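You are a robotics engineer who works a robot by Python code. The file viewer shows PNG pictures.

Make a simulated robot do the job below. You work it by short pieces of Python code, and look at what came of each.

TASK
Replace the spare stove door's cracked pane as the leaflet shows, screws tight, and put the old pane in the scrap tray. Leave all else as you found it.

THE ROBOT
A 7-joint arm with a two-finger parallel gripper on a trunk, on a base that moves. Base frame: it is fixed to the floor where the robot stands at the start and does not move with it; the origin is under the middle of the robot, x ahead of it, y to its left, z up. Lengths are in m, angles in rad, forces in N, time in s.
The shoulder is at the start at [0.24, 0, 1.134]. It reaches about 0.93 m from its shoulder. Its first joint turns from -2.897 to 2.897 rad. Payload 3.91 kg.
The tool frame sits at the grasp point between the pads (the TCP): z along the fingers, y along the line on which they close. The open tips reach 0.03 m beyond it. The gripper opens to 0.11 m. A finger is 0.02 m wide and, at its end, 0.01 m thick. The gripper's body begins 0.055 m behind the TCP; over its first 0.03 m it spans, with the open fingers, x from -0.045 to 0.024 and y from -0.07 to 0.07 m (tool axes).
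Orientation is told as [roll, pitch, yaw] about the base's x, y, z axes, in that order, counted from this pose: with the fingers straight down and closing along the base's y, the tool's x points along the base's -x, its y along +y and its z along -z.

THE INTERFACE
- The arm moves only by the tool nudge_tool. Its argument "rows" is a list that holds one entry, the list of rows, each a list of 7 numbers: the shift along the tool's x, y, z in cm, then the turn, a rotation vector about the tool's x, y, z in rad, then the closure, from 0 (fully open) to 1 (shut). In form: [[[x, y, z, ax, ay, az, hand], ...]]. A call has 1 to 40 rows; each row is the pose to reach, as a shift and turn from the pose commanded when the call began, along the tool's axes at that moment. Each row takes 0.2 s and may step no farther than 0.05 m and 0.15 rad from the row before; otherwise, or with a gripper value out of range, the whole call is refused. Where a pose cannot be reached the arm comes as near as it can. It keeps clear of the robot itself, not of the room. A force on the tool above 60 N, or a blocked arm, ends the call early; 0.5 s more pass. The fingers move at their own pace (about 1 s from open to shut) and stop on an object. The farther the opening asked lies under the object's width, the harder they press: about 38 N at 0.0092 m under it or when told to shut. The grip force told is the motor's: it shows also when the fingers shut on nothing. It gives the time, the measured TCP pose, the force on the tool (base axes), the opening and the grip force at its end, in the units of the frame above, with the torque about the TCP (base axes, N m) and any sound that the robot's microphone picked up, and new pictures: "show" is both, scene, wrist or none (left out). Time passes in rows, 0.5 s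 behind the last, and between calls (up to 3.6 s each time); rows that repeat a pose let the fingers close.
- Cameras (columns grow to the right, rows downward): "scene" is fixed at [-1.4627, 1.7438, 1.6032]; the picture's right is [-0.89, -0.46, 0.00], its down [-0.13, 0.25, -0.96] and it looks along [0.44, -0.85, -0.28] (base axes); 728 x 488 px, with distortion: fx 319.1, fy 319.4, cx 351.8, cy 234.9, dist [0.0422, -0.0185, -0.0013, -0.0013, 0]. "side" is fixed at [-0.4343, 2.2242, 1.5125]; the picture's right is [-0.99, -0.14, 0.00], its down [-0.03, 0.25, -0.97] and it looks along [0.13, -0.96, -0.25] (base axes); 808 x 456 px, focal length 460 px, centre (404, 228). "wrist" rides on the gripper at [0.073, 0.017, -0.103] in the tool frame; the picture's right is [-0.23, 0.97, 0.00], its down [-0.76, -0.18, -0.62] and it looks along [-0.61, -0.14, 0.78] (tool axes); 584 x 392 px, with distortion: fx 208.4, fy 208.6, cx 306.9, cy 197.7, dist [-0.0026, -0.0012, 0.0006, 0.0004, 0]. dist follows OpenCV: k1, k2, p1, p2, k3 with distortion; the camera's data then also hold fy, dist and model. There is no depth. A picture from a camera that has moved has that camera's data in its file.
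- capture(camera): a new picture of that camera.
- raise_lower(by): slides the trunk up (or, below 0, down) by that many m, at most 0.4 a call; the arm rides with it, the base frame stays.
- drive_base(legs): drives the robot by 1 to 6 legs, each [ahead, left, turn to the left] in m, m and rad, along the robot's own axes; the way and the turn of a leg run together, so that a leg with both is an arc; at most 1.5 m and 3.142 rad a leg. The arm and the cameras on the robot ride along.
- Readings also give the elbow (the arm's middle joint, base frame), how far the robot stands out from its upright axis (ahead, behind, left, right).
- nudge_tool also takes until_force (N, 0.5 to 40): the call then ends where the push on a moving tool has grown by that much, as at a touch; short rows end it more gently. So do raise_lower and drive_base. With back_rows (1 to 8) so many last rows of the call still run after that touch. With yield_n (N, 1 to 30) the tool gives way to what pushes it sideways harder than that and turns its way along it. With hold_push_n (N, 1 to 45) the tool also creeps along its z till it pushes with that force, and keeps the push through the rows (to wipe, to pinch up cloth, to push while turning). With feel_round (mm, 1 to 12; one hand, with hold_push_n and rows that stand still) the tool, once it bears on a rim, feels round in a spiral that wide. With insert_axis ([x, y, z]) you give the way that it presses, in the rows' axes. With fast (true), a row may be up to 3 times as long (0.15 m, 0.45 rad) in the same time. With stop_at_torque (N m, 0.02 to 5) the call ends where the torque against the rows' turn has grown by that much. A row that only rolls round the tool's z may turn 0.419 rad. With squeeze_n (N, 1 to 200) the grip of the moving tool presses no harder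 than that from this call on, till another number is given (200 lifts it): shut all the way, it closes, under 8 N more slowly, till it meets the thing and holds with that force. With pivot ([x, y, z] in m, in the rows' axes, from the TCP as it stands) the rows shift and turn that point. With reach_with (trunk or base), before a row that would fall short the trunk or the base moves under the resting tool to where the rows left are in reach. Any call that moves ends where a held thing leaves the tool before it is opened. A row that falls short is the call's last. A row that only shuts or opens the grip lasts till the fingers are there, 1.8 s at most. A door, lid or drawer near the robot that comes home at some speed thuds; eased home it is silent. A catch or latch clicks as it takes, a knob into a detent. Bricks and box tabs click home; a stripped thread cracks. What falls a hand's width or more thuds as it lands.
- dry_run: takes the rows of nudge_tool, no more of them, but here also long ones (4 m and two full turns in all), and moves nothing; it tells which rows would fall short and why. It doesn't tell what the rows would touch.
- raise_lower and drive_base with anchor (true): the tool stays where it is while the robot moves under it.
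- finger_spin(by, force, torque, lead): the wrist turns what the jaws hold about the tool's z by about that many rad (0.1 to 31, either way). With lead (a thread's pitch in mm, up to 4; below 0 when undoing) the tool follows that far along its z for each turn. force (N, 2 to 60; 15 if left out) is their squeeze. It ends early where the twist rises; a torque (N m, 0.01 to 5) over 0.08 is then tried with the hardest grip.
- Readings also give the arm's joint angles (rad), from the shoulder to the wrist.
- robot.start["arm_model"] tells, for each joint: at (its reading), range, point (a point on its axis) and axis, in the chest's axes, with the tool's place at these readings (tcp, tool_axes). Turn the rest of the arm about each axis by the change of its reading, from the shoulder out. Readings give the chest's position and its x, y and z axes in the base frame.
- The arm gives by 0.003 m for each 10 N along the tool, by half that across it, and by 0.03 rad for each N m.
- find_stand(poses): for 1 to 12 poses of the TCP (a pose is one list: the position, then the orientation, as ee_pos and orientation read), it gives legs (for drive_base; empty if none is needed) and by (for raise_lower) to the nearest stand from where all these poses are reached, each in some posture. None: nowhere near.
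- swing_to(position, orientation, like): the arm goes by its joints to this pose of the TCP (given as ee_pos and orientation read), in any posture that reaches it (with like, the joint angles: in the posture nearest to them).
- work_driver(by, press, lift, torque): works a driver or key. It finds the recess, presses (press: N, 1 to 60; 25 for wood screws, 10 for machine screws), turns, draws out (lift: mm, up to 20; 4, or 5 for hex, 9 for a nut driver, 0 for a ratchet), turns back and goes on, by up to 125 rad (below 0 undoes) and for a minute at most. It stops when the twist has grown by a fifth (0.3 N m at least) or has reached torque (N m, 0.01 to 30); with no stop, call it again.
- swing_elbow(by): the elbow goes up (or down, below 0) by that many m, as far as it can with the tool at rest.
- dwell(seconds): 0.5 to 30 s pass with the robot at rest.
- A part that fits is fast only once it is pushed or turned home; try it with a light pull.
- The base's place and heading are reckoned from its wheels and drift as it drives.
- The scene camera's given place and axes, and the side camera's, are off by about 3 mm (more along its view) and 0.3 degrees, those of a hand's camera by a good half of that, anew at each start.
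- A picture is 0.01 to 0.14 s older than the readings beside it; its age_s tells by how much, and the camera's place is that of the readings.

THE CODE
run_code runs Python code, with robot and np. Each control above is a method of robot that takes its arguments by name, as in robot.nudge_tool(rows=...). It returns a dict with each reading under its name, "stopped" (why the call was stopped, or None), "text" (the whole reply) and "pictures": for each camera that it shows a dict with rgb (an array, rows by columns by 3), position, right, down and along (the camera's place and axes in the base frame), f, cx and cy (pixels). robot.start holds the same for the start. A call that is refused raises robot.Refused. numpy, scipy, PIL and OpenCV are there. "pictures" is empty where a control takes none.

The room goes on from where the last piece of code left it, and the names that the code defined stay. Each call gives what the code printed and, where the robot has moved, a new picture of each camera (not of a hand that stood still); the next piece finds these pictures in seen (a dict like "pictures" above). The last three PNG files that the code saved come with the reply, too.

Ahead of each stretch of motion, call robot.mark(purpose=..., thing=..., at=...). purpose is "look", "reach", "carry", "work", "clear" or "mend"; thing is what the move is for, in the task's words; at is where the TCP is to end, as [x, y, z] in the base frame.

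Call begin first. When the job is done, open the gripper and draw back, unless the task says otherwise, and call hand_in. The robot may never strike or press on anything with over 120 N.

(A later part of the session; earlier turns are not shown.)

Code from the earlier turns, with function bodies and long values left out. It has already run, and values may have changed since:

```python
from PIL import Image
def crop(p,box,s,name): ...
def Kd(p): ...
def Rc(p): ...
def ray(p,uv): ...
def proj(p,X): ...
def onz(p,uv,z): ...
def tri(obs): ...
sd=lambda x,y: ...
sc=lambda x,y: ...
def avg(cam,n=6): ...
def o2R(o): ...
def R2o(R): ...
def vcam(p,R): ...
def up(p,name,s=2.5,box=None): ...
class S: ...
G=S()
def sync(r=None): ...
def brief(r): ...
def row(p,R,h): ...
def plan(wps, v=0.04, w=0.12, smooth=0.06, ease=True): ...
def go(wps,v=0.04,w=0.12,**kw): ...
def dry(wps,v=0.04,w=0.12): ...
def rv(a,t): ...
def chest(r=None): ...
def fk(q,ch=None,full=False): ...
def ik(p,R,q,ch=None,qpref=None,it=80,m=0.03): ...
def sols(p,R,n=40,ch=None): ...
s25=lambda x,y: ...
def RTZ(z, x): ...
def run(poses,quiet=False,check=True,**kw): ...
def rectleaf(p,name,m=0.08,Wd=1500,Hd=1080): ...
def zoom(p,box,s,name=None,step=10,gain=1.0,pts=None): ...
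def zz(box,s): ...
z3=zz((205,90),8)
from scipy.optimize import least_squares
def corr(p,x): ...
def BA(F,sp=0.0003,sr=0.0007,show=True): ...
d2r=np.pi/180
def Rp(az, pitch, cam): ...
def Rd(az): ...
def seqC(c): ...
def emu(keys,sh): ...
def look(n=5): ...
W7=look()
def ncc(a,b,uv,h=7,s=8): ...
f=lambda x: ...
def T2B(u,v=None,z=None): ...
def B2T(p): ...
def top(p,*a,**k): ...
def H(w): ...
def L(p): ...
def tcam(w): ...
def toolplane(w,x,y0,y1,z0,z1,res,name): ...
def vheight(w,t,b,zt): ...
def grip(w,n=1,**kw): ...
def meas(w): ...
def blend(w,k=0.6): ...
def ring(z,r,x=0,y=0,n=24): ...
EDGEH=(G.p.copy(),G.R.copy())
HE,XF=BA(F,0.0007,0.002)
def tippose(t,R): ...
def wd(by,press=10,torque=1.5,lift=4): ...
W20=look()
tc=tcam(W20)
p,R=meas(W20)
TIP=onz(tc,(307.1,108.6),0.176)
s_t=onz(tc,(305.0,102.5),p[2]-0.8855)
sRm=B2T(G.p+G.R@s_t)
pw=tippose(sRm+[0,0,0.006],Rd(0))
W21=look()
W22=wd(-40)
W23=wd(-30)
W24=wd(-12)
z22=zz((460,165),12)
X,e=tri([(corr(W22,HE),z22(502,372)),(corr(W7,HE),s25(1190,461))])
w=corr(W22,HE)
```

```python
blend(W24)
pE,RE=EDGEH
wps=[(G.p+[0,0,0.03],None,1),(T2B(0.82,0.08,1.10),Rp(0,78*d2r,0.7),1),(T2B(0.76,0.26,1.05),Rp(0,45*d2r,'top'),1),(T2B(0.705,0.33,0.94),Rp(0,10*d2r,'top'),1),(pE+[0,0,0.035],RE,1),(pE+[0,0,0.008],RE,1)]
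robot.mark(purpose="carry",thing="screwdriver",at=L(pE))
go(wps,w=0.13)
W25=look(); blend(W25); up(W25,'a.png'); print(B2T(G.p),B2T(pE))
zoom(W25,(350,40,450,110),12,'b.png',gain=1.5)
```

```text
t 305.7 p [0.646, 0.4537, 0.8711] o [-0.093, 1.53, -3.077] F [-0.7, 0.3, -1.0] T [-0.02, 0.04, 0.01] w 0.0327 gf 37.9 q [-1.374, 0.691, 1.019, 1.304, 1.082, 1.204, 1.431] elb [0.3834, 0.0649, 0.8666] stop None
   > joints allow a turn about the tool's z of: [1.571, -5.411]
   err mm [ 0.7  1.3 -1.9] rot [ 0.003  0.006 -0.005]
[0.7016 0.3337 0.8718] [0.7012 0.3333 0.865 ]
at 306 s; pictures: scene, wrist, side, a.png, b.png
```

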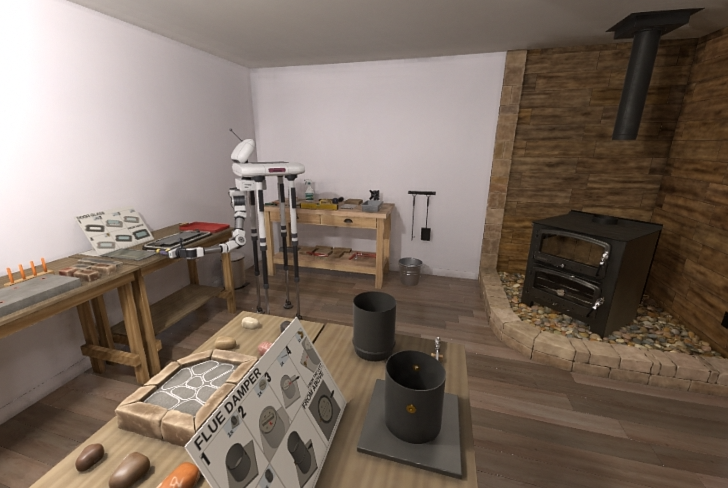

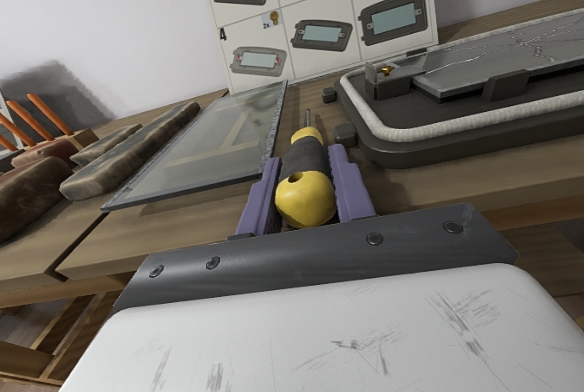

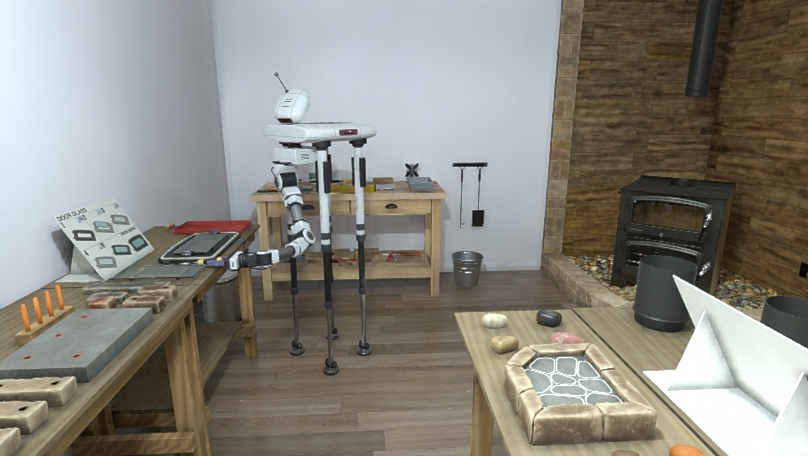

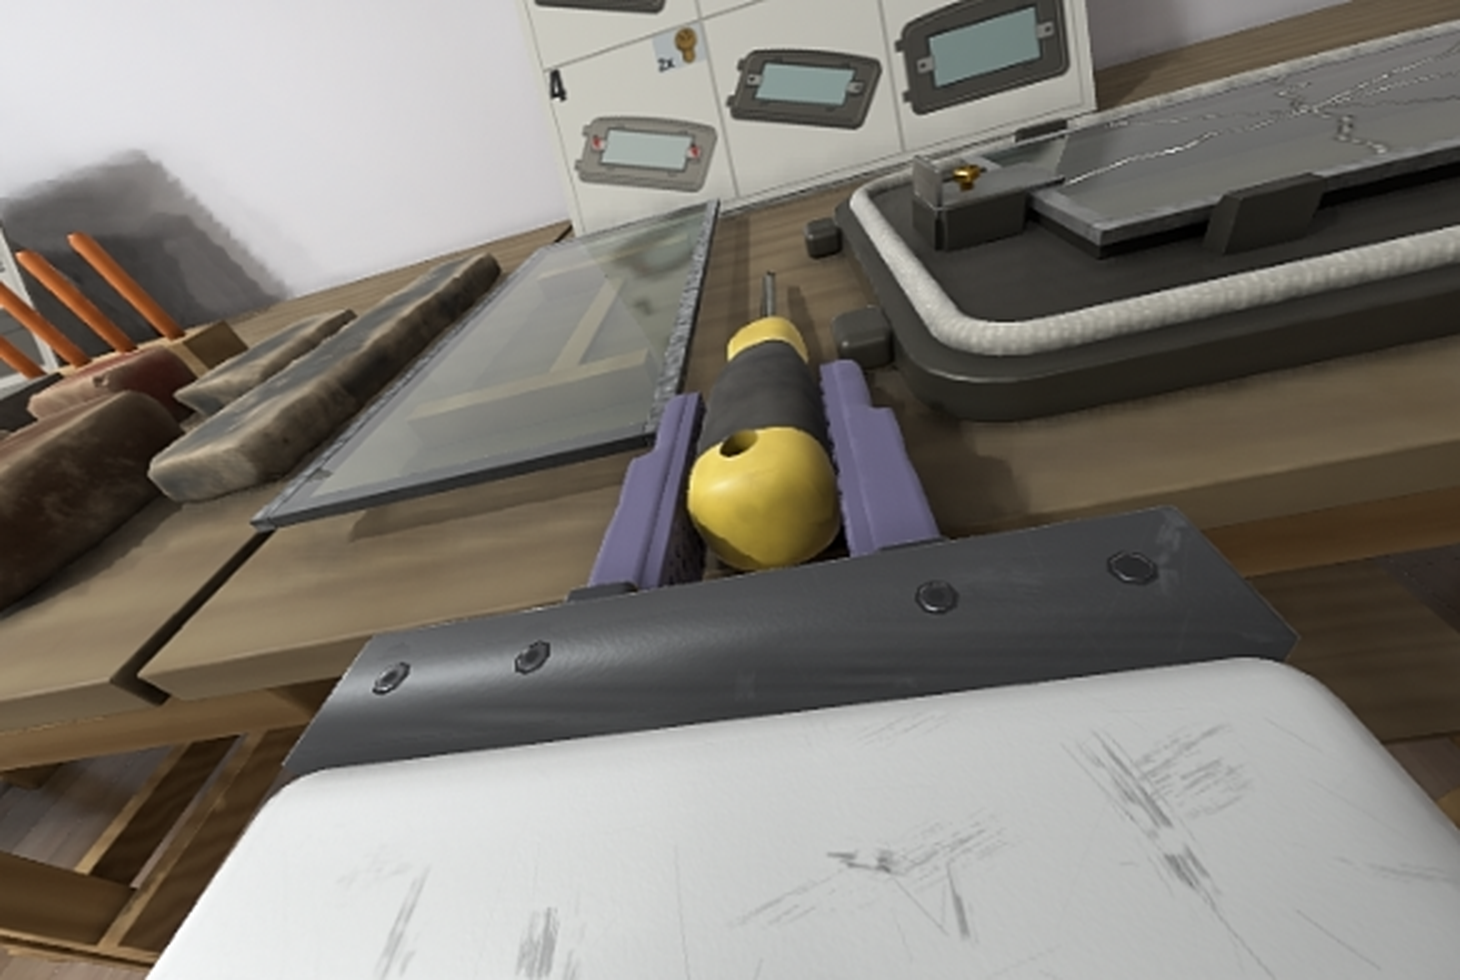

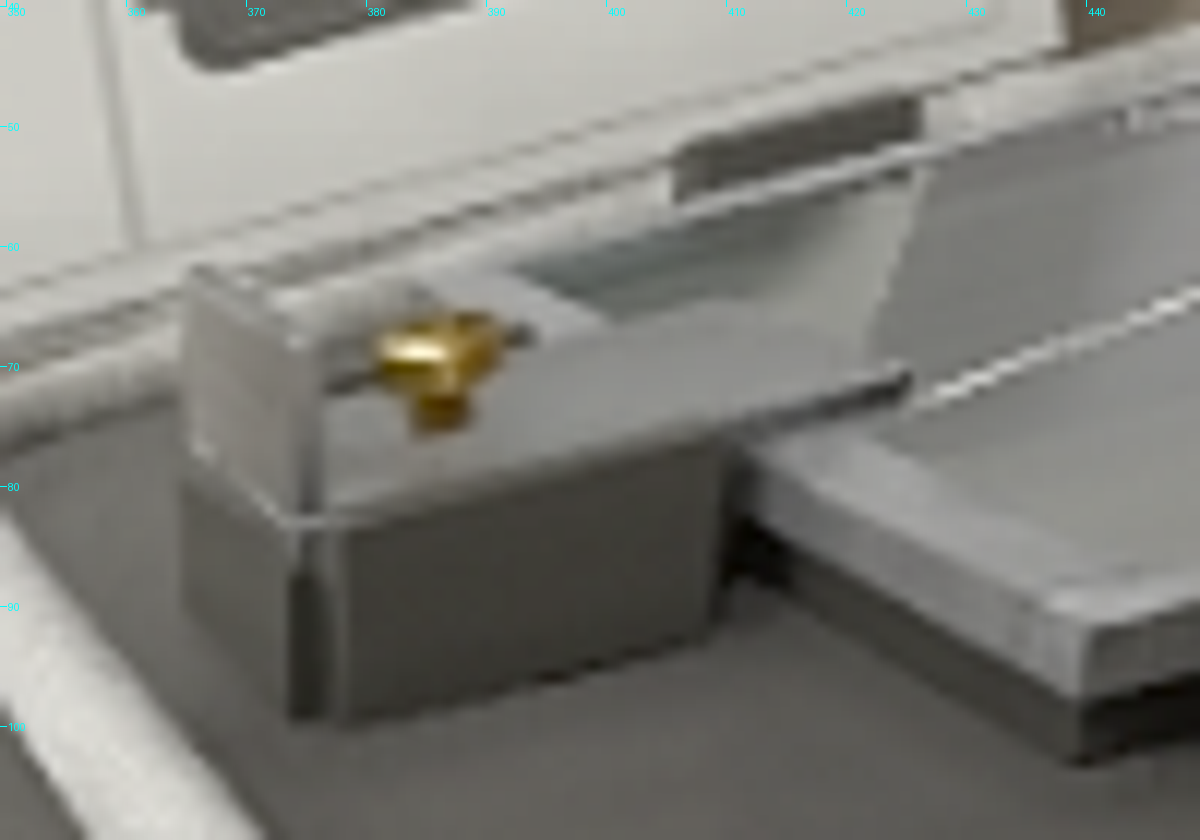

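```python
run(plan([(pE-[0,0,0.002],RE,1)],v=0.0015,ease=False),until_force=2.0)
robot.mark(purpose="clear",thing="screwdriver",at=L(G.p+[0,0,0.05]))
grip(0.041,1,quiet=True)
W26=look(); blend(W26,0.7); EDGEH2=(G.p.copy(),G.R.copy()); print(B2T(G.p))
RS=Rd(np.pi/2)
sL=np.array([0.858,0.241,0.8895])
pre=T2B(sL[0],sL[1],0.8895+0.03+0.014)
robot.mark(purpose="reach",thing="left screw",at=L(pre-[0,0,0.02]))
go([(G.p+[0,0,0.045],None,H(0.041)),(T2B(0.75,0.31,0.965),Rp(0,35*d2r,0.3),H(0.035)),(pre+[0,0,0.025],Rd(np.pi/2-0.1),H(0.024)),(pre,RS,H(0.022))],w=0.14)
W27=look(); blend(W27); up(W27,'a.png'); zoom(W27,(250,90,365,190),10,'b.png',gain=1.3)
```

```text
t 307.4 p [0.6452, 0.4541, 0.8657] o [0.077, 1.542, -2.905] F [0.3, -0.8, 0.8] T [0.02, -0.02, 0.01] w 0.0327 gf 37.4 q [-1.368, 0.682, 1.016, 1.286, 1.072, 1.21, 1.449] elb [0.3856, 0.0622, 0.8657] stop stopped in row 6: the force on the tool changed by as much as was asked; the commanded pose now lies on the row's line, as far along as the tool got
   > joints allow a turn about the tool's z of: [1.571, -5.411]
   > stopped in row 6: the force on the tool changed by as much as was asked; the commanded pose now lies on the row's line, as far along as the tool got
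   err mm [0. 0. 0.] rot [0. 0. 0.]
[0.7017 0.3343 0.8651]
t 312.5 p [0.817, 0.3859, 0.9334] o [-0.006, -0.002, -1.406] F [-0.2, -0.3, 0.2] T [0.02, -0.02, -0.01] w 0.0218 gf 0.2 q [-0.813, 1.513, 1.487, 1.41, 1.641, 1.653, -1.374] elb [0.4934, 0.2276, 1.1105] stop None
   > joints allow a turn about the tool's z of: [4.363, -1.571]
   err mm [ 2.  -0.7 -0.1] rot [-0.003  0.006  0.003]
at 312 s; pictures: scene, wrist, side, a.png, b.png
```

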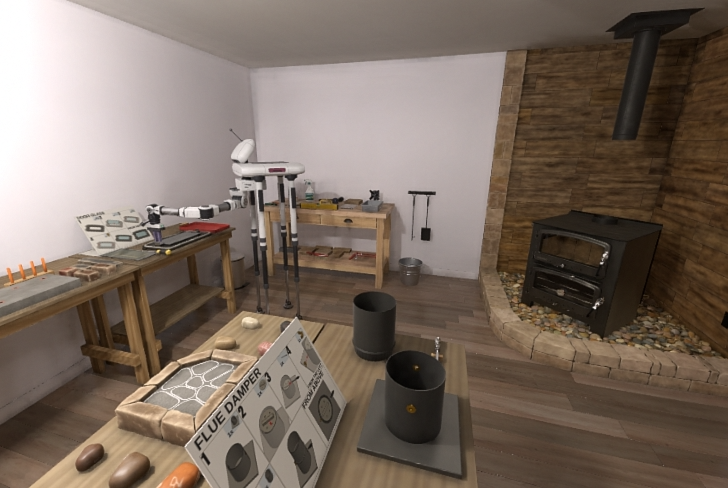

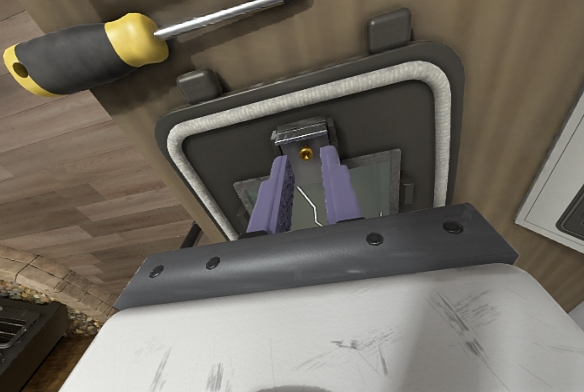

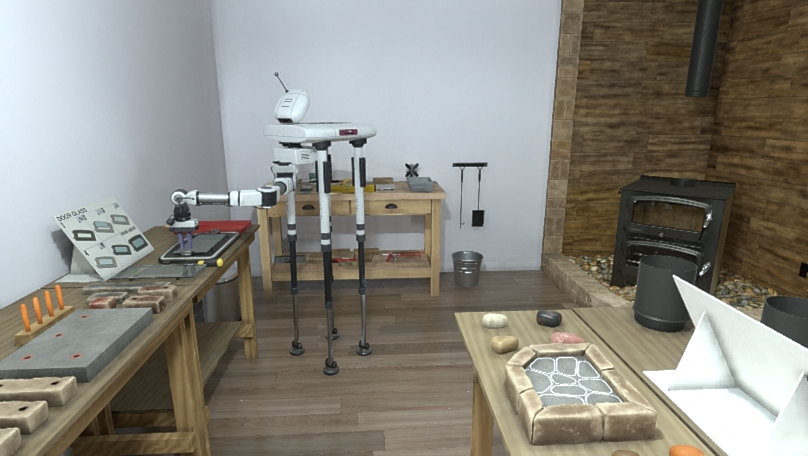

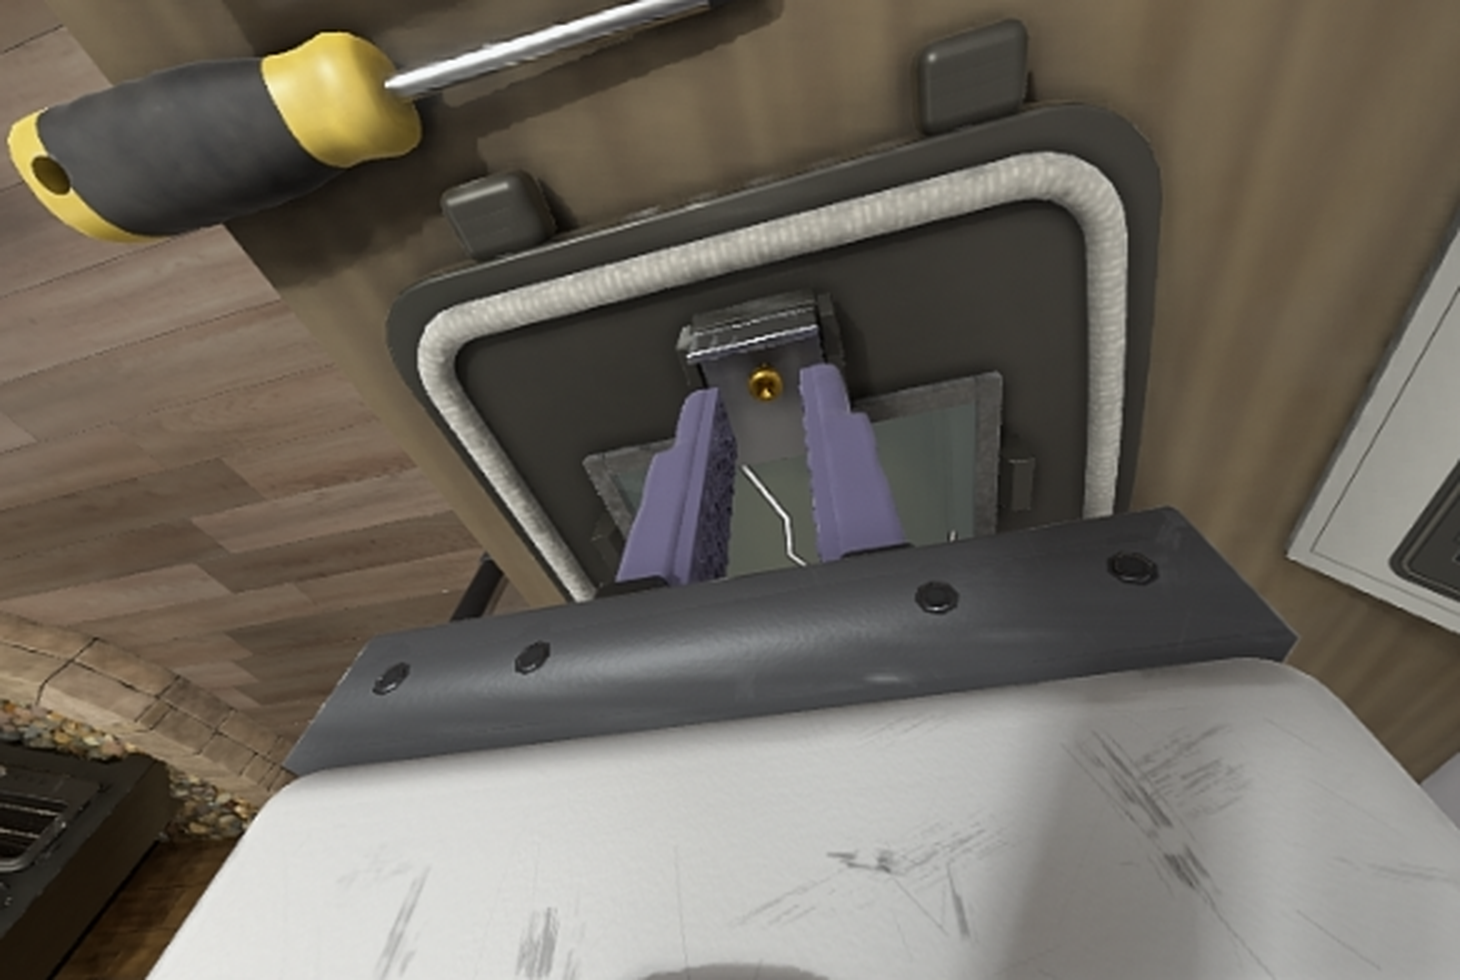

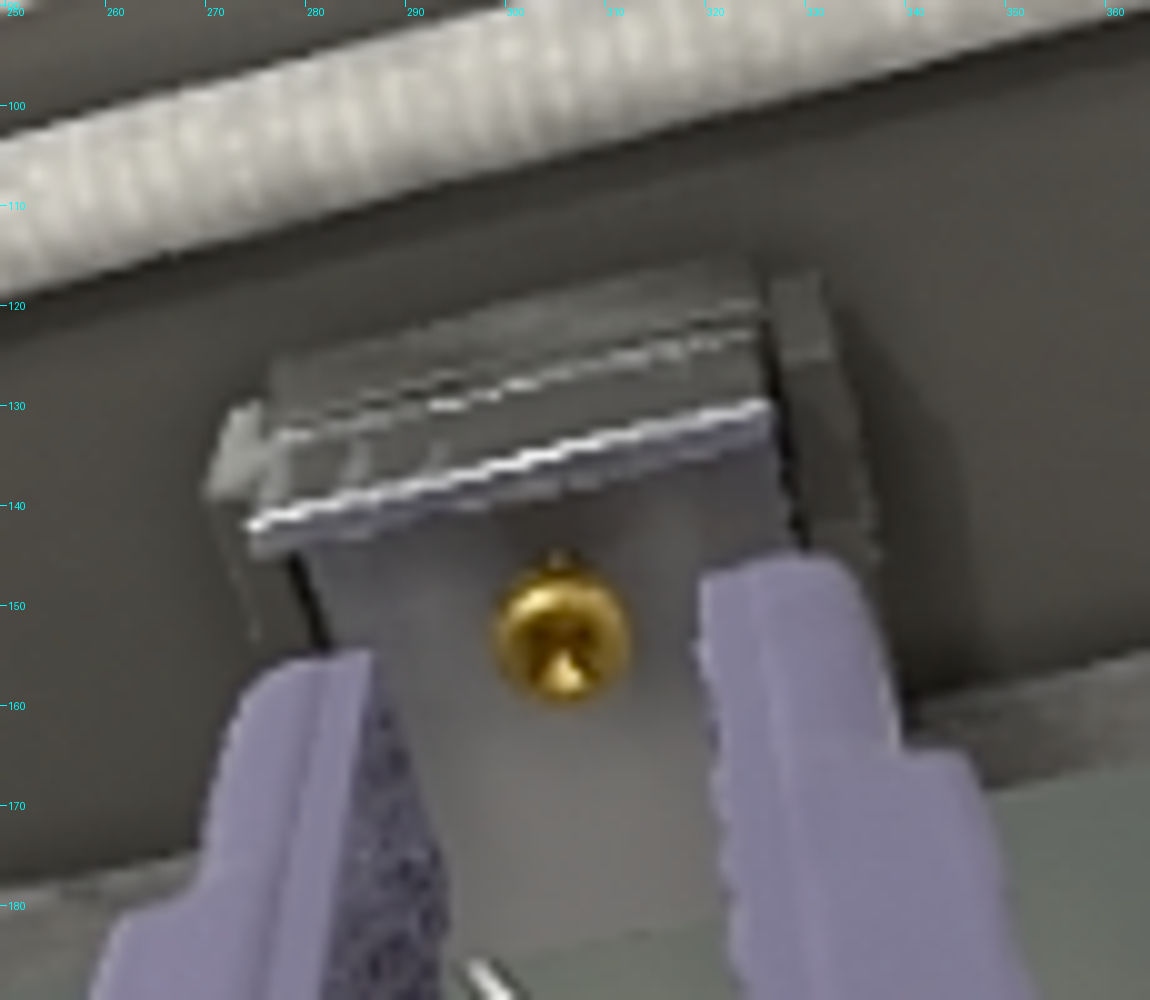

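```python
fc=np.array([[0.01,-0.0109,0.03],[0.01,0.0109,0.03],[-0.01,-0.055,0.03],[0.01,-0.055,0.03],[0.01,0.055,0.03]])
fpx=np.array([(286.6,154.6),(319.6,147.2),z3(286,790),z3(197,624),z3(1449,344)])
t0_=vcam(np.zeros(3),np.eye(3))
print(proj(t0_,fc)-fpx, proj(corr(t0_,HE),fc)-fpx)
s=least_squares(lambda x:(proj(corr(t0_,np.r_[x,HE[2:]]),fc)-fpx).ravel(),HE[:2]); HE2=np.r_[s.x,HE[2:]]; print(HE2*1000,s.fun)
def tcam(w):
    q=corr(t0_,HE2); q['rgb']=w['rgb']; return q
def wc(w):
    p,R=meas(w); q=corr(vcam(p,R),HE2); q['rgb']=w['rgb']; return q
def cc(w):
    q=corr(vcam(G.p,G.R),HE2); q['rgb']=w['rgb']; return q
X=onz(wc(W27),(305.8,153.0),0.8878); print(B2T(X),B2T(onz(cc(W27),(305.8,153.0),0.8878)),np.linalg.norm(onz(wc(W27),(298.8,153.6),0.8878)-onz(wc(W27),(312.6,152.6),0.8878)))
X,e=tri([(wc(W27),(305.8,153.0)),(wc(W25),(386.2,69.0))]); print(B2T(X),e)
print(B2T(onz(wc(W27),(276,145),0.897)),B2T(onz(wc(W27),(326.5,133.3),0.897)))
```

```text
[[ 1.9717  0.4168]
 [-0.5241  1.238 ]
 [ 1.7888  0.7879]
 [ 1.5618  0.0348]
 [-0.6459  1.7679]] [[ 0.7431 -1.329 ]
 [-1.6266 -0.6663]
 [ 0.5329 -0.4232]
 [ 0.1115 -1.413 ]
 [-1.455  -0.4818]]
[ 0.5026  0.8841  0.8804  2.7777 -0.3828  2.3309] [ 1.1301 -0.4583 -1.2305  0.2232  0.8755  0.3508  0.4808 -0.5783 -1.0393  0.4479]
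[0.859  0.2395 0.8878] [0.8585 0.2402 0.8878] 0.010785046474336946
[0.859  0.2397 0.8872] [0.0005, 0.0005]
[0.8409 0.2547 0.897 ] [0.8773 0.2551 0.897 ]
at 312 s; pictures: none, as the robot has not moved
```

```python
pSL=T2B(0.8586,0.2400,0.9135)
run(plan([(pSL,RS,H(0.02))],v=0.005),until_force=4)
W28=look(); blend(W28,0.4)
grip(0.0,1,squeeze_n=20)
W29=look(); 
a=zoom(W28,(260,110,355,200),8,None,gain=1.3); b=zoom(W29,(260,110,355,200),8,None,gain=1.3)
def side(ims,name):
    im=Image.new('RGB',(sum(i.width for i in ims),max(i.height for i in ims))); x=0
    for i in ims: im.paste(i,(x,0)); x+=i.width
    im.save(name)
side([a,b],'a.png'); print(B2T(meas(W29)[0]))
```

```text
t 314.0 p [0.815, 0.3872, 0.914] o [0.002, 0.002, -1.407] F [-0.4, 0.1, 0.6] T [0.0, 0.03, -0.02] w 0.0218 gf 0.1 q [-0.822, 1.487, 1.508, 1.419, 1.665, 1.62, -1.372] elb [0.4901, 0.2259, 1.1032] stop None
   > joints allow a turn about the tool's z of: [4.363, -1.571]
   err mm [-0.7  1.5  0.5] rot [ 0.002 -0.002  0.002]
t 315.2 p [0.8149, 0.3871, 0.9139] o [0.002, 0.003, -1.407] F [-0.2, -0.5, -0.6] T [0.01, 0.0, -0.02] w 0.0098 gf 20.8 q [-0.822, 1.487, 1.508, 1.419, 1.665, 1.62, -1.372] elb [0.4901, 0.2259, 1.1032] stop None
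   > mean force: [0.0, -0.15, 0.03]
   > joints allow a turn about the tool's z of: [4.363, -1.571]
   err mm [-0.7  1.   0.3] rot [ 0.003 -0.001  0.001]
[0.8583 0.2411 0.9136]
at 315 s; pictures: scene, wrist, side, a.png
```

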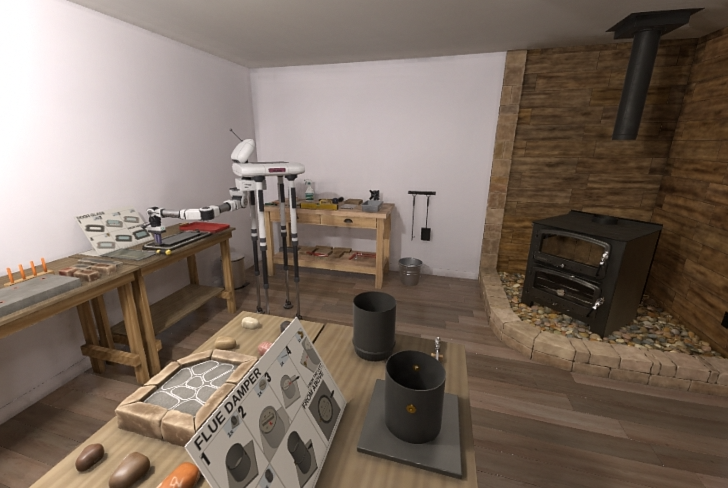

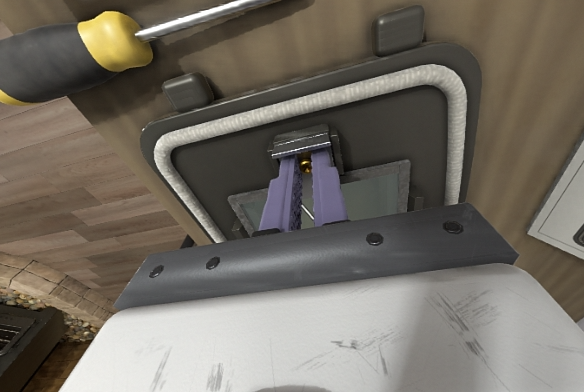

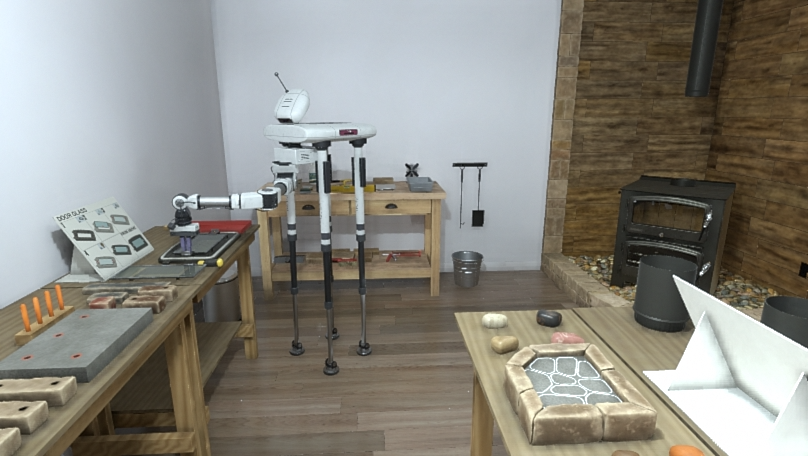

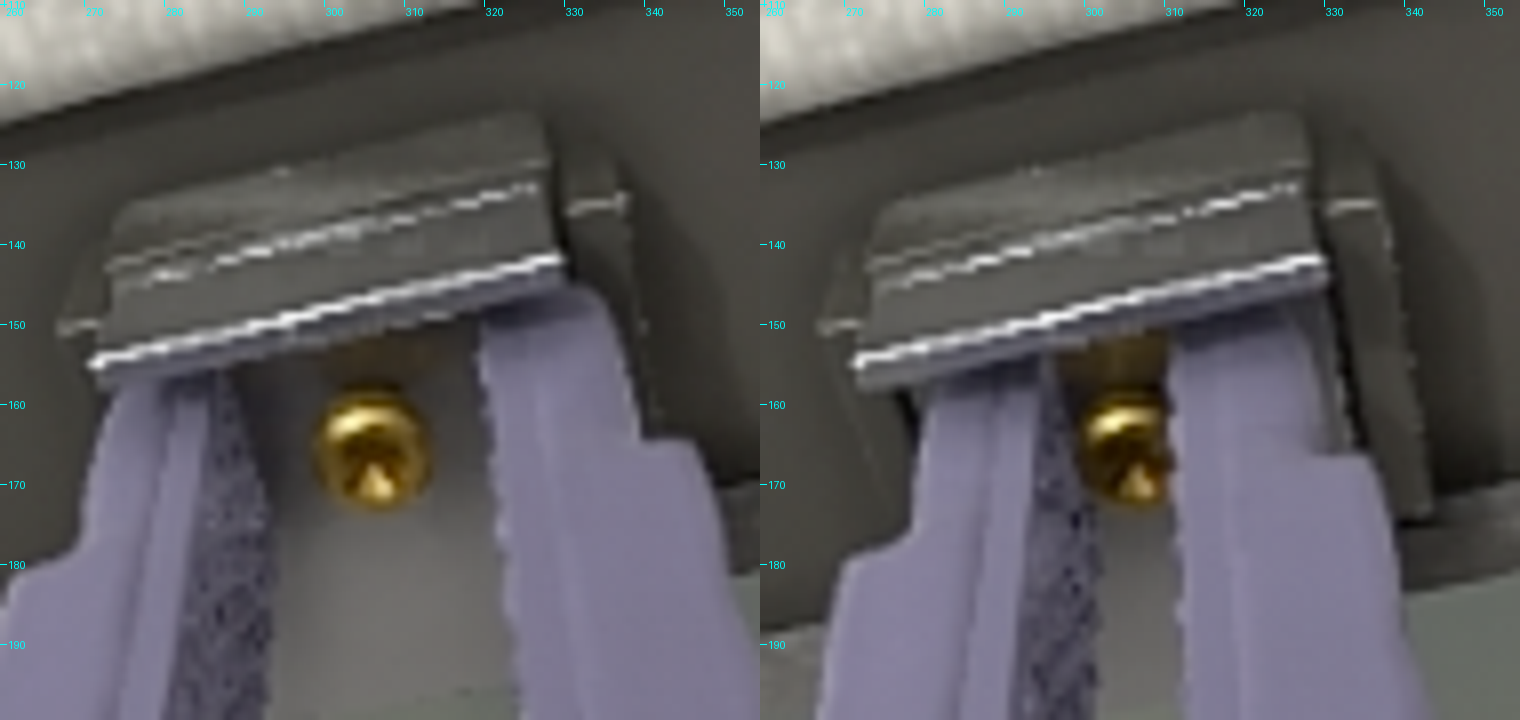

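```python
blend(W29,0.3); PICK_SL=(G.p.copy(),G.R.copy())
h1=np.array([1.1885,-0.321,0.868]); h2=np.array([1.1885,-0.361,0.868])
robot.mark(purpose="carry",thing="left screw",at=L(T2B(*h2)+[0,0,0.031]))
run(plan([(G.p+[0,0,0.018],None,1)],v=0.004),until_force=5)
W30=look(); up(W30,'a.png'); zoom(W30,(260,110,355,200),10,'b.png',gain=1.3)
```

```text
t 316.7 p [0.8155, 0.3862, 0.9294] o [0.002, 0.003, -1.407] F [0.0, -0.3, -0.3] T [0.02, -0.01, 0.02] w 0.0097 gf 19.2 q [-0.82, 1.51, 1.491, 1.419, 1.644, 1.641, -1.374] elb [0.4889, 0.2258, 1.1115] stop None
   > joints allow a turn about the tool's z of: [4.363, -1.571]
   err mm [ 0.  -0.1 -2.2] rot [ 0.003 -0.001  0.001]
at 317 s; pictures: scene, wrist, side, a.png, b.png
```

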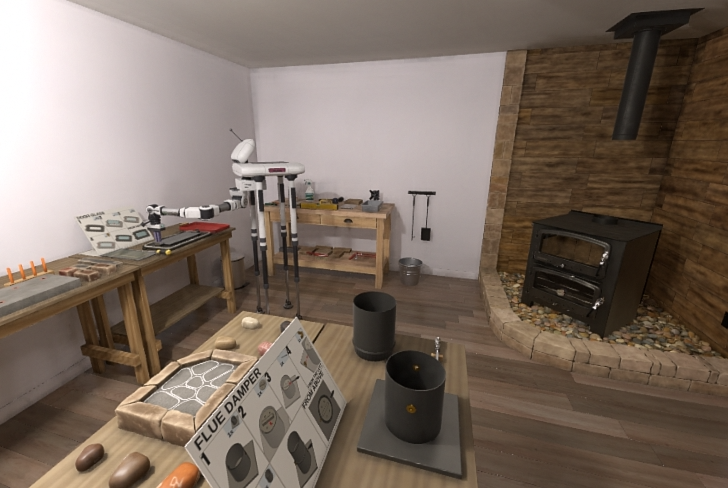

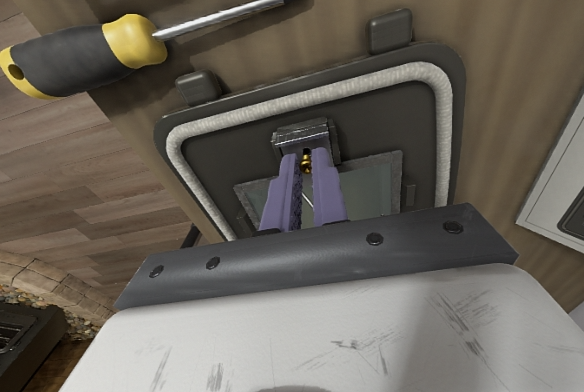

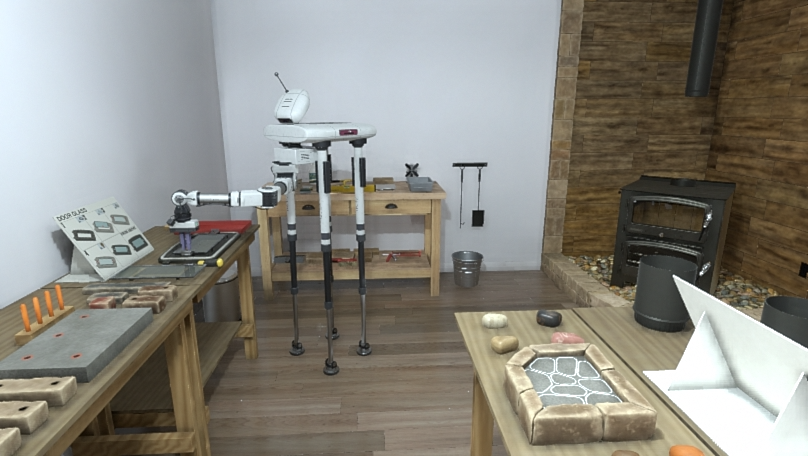

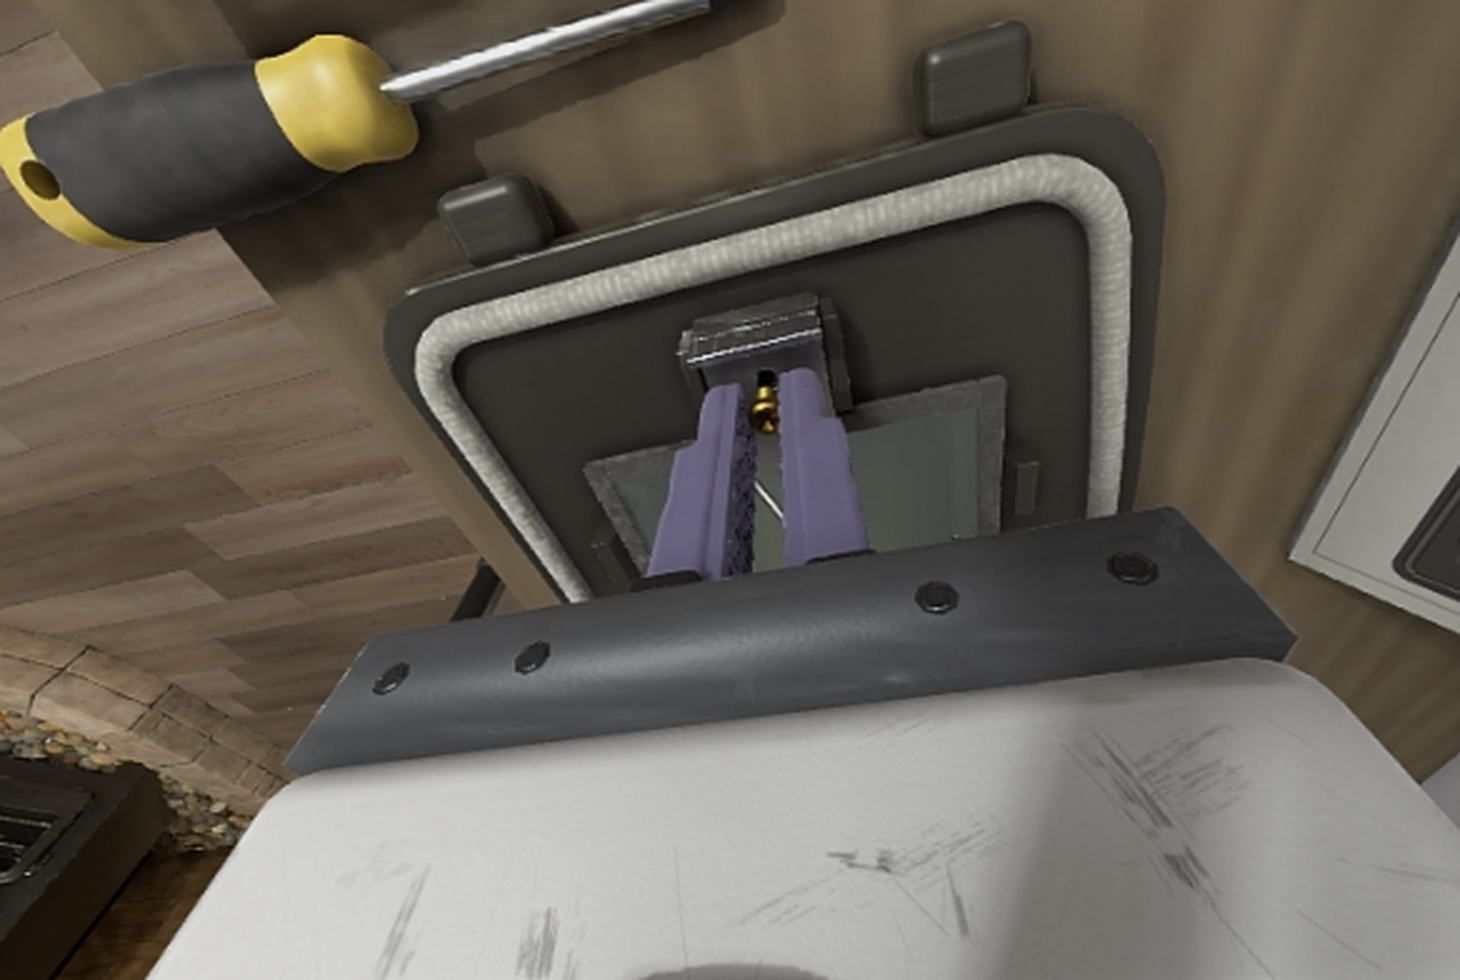

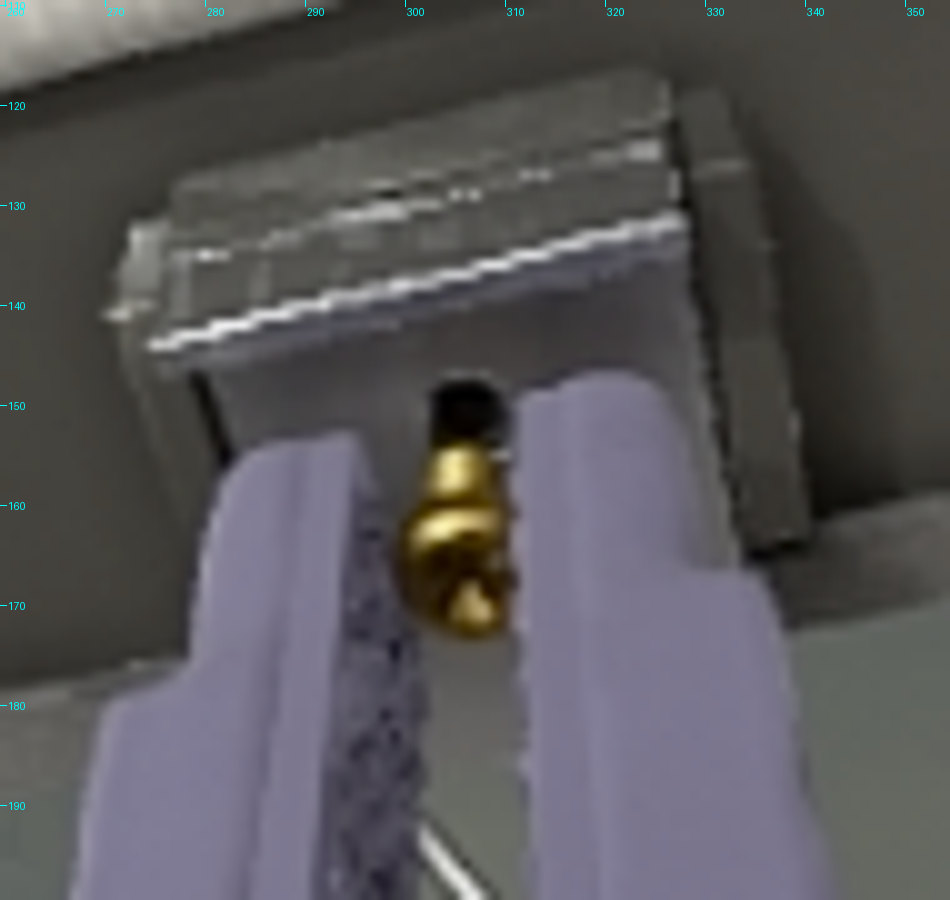

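```python
tc=tcam(W30)
hc=onz(tc,(306.1,165.6),0.0261); print('head',hc,'hole',onz(tc,(306.1,150.8),meas(W30)[0][2]-0.8815),meas(W30)[0][2])
for z in (0.034,0.036,0.038,0.04): print(z,proj(tc,[hc[0]+0.0025,hc[1],z]))
blend(W30,0.4)
pre=T2B(*h2)+[0,0,0.048]
go([(G.p+[0,0,0.025],None,1),(T2B(1.0,-0.06,0.965),None,1),(pre+[-0.01,0.015,0.025],RS,1),(pre,RS,1)])
W31=look(); blend(W31); up(W31,'a.png'); zoom(W31,(250,80,365,200),9,'b.png',gain=1.3)
```

```text
head [ 0.0004 -0.      0.0261] hole [0.001  0.0001 0.0482] 0.929686105351371
0.034 [[305.3208 157.2098]]
0.036 [[305.3335 155.9319]]
0.038 [[305.3459 154.6801]]
0.04 [[305.358  153.4535]]
t 321.1 p [1.2366, -0.1548, 0.9169] o [0.0, 0.002, -1.407] F [-0.7, -0.6, -0.2] T [0.01, 0.02, 0.0] w 0.0097 gf 20.2 q [0.682, 1.536, 1.522, 0.609, 1.632, 1.571, -2.07] elb [0.885, -0.0691, 1.1238] stop None
   > joints allow a turn about the tool's z of: [5.061, -0.873]
   err mm [-1.4 -0.3  0.9] rot [0.002 0.    0.002]
at 321 s; pictures: scene, wrist, side, a.png, b.png
```

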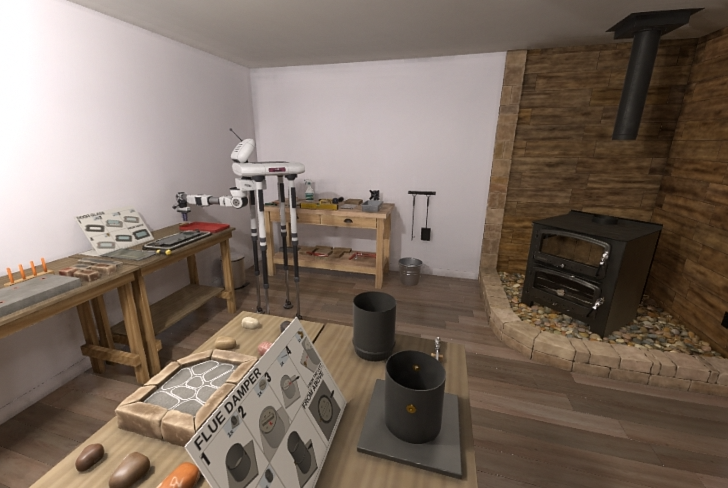

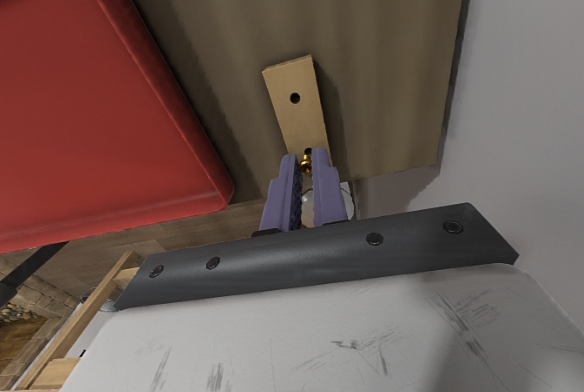

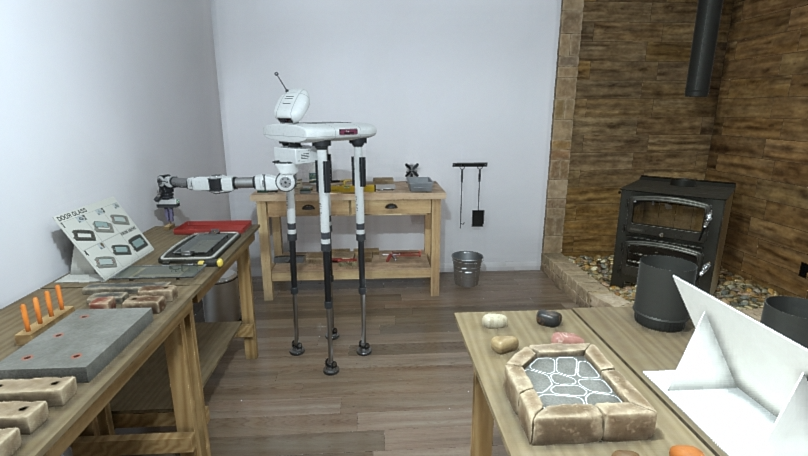

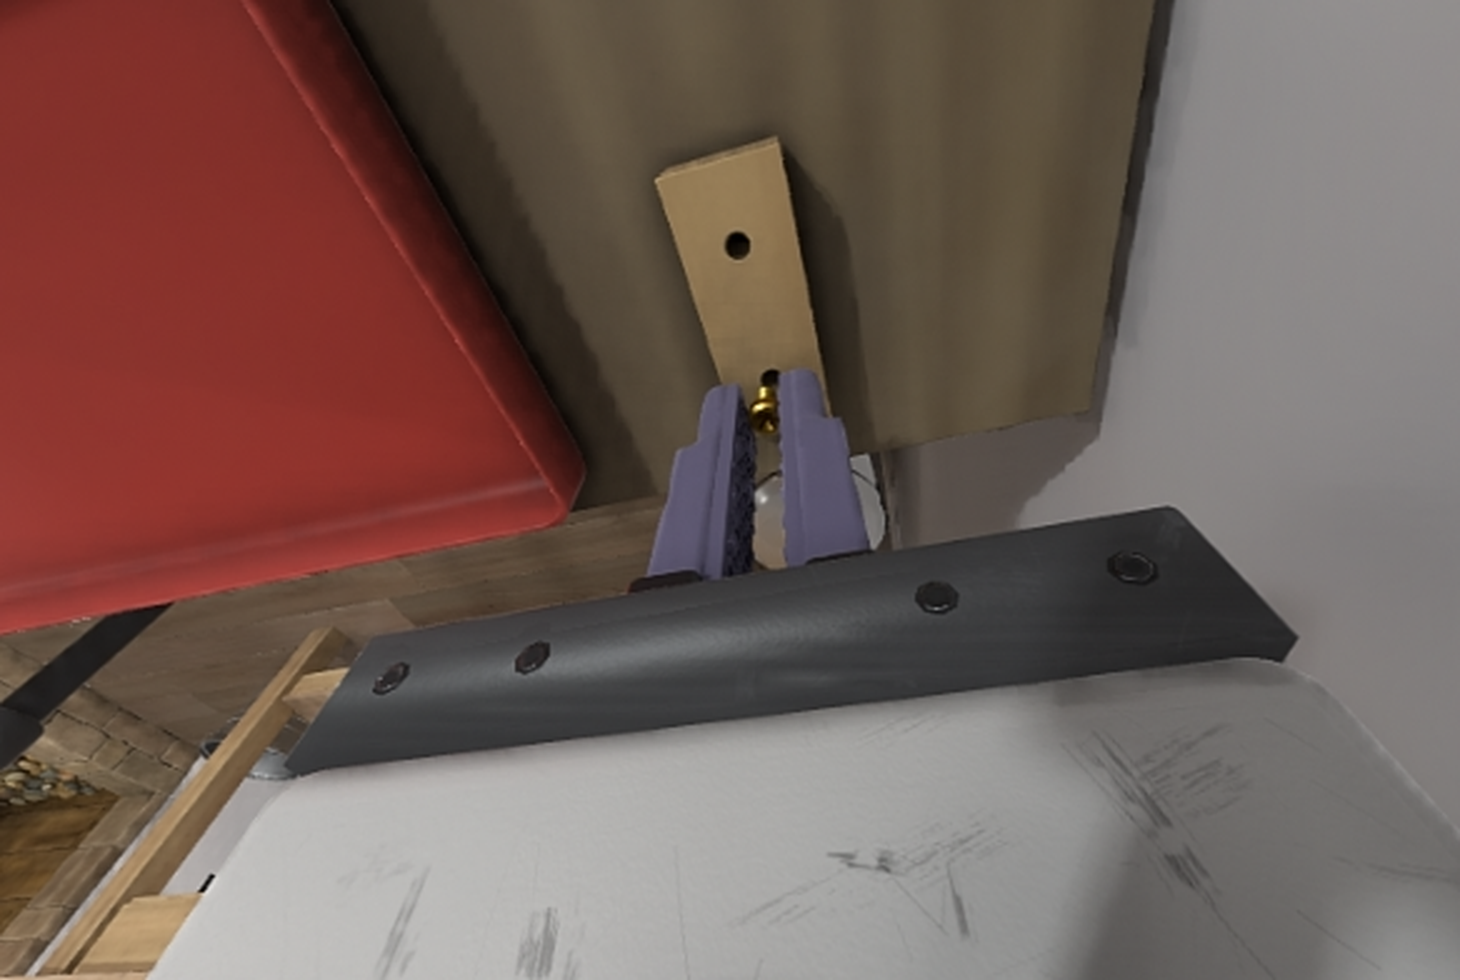

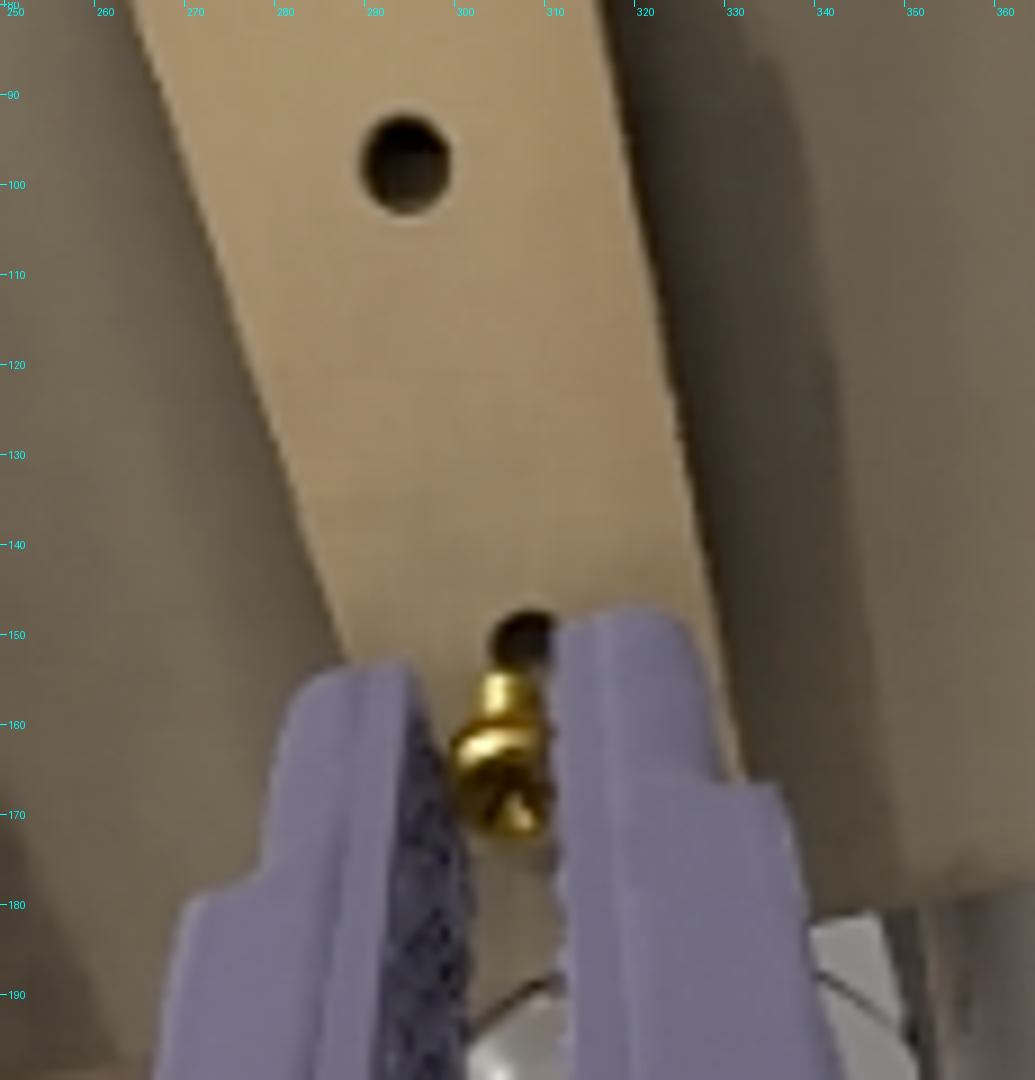

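```python
w=wc(W31)
for z in (0.866,0.868,0.87):
    a=onz(w,(294.6,97.7),z); b=onz(w,(308.3,151.5),z); print(z,B2T(a),B2T(b),np.linalg.norm(a-b),np.linalg.norm(onz(w,(289.4,97.7),z)-onz(w,(299.8,97.7),z)))
X,e=tri([(w,(294.6,97.7)),(wc(W22),z22(502,372)),(wc(W7),s25(1190,461))]); print(B2T(X),e)
ST=np.array([0.0007,0.0001,0.039])
hole=onz(cc(W31),(308.3,151.5),0.868)
go([(hole+[0,0,0.002]-RS@ST,RS,1)],v=0.005)
W32=look(); 
def ringpts(w,z,r,x=None,y=None): return proj(tcam(w),ring(z,r,ST[0] if x is None else x,ST[1] if y is None else y,16))
zoom(W32,(285,135,330,180),22,'a.png',gain=1.3,pts=ringpts(W32,0.041,0.0033)); print(B2T(meas(W32)[0]))
```

```text
0.866 [ 1.1885 -0.3221  0.866 ] [ 1.1888 -0.3632  0.866 ] 0.04106668415974986 0.007117666445325443
0.868 [ 1.1888 -0.3217  0.868 ] [ 1.189  -0.3622  0.868 ] 0.04053398420839459 0.007025339035728913
0.87 [ 1.189  -0.3213  0.87  ] [ 1.1892 -0.3613  0.87  ] 0.040001284257039214 0.006933011626132381
[ 1.1891 -0.3213  0.8666] [0.0008, 0.0006, 0.0006]
t 321.9 p [1.2393, -0.1544, 0.9096] o [0.002, 0.003, -1.407] F [-0.9, 1.3, 1.6] T [0.03, 0.04, -0.03] w 0.0097 gf 19.6 q [0.695, 1.525, 1.525, 0.586, 1.635, 1.559, -2.059] elb [0.8872, -0.0744, 1.1189] stop None
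   > joints allow a turn about the tool's z of: [5.061, -0.873]
   err mm [0.2 1.3 0.6] rot [ 0.003 -0.001  0.002]
[ 1.1897 -0.3619  0.9091]
at 322 s; pictures: scene, wrist, side, a.png
```

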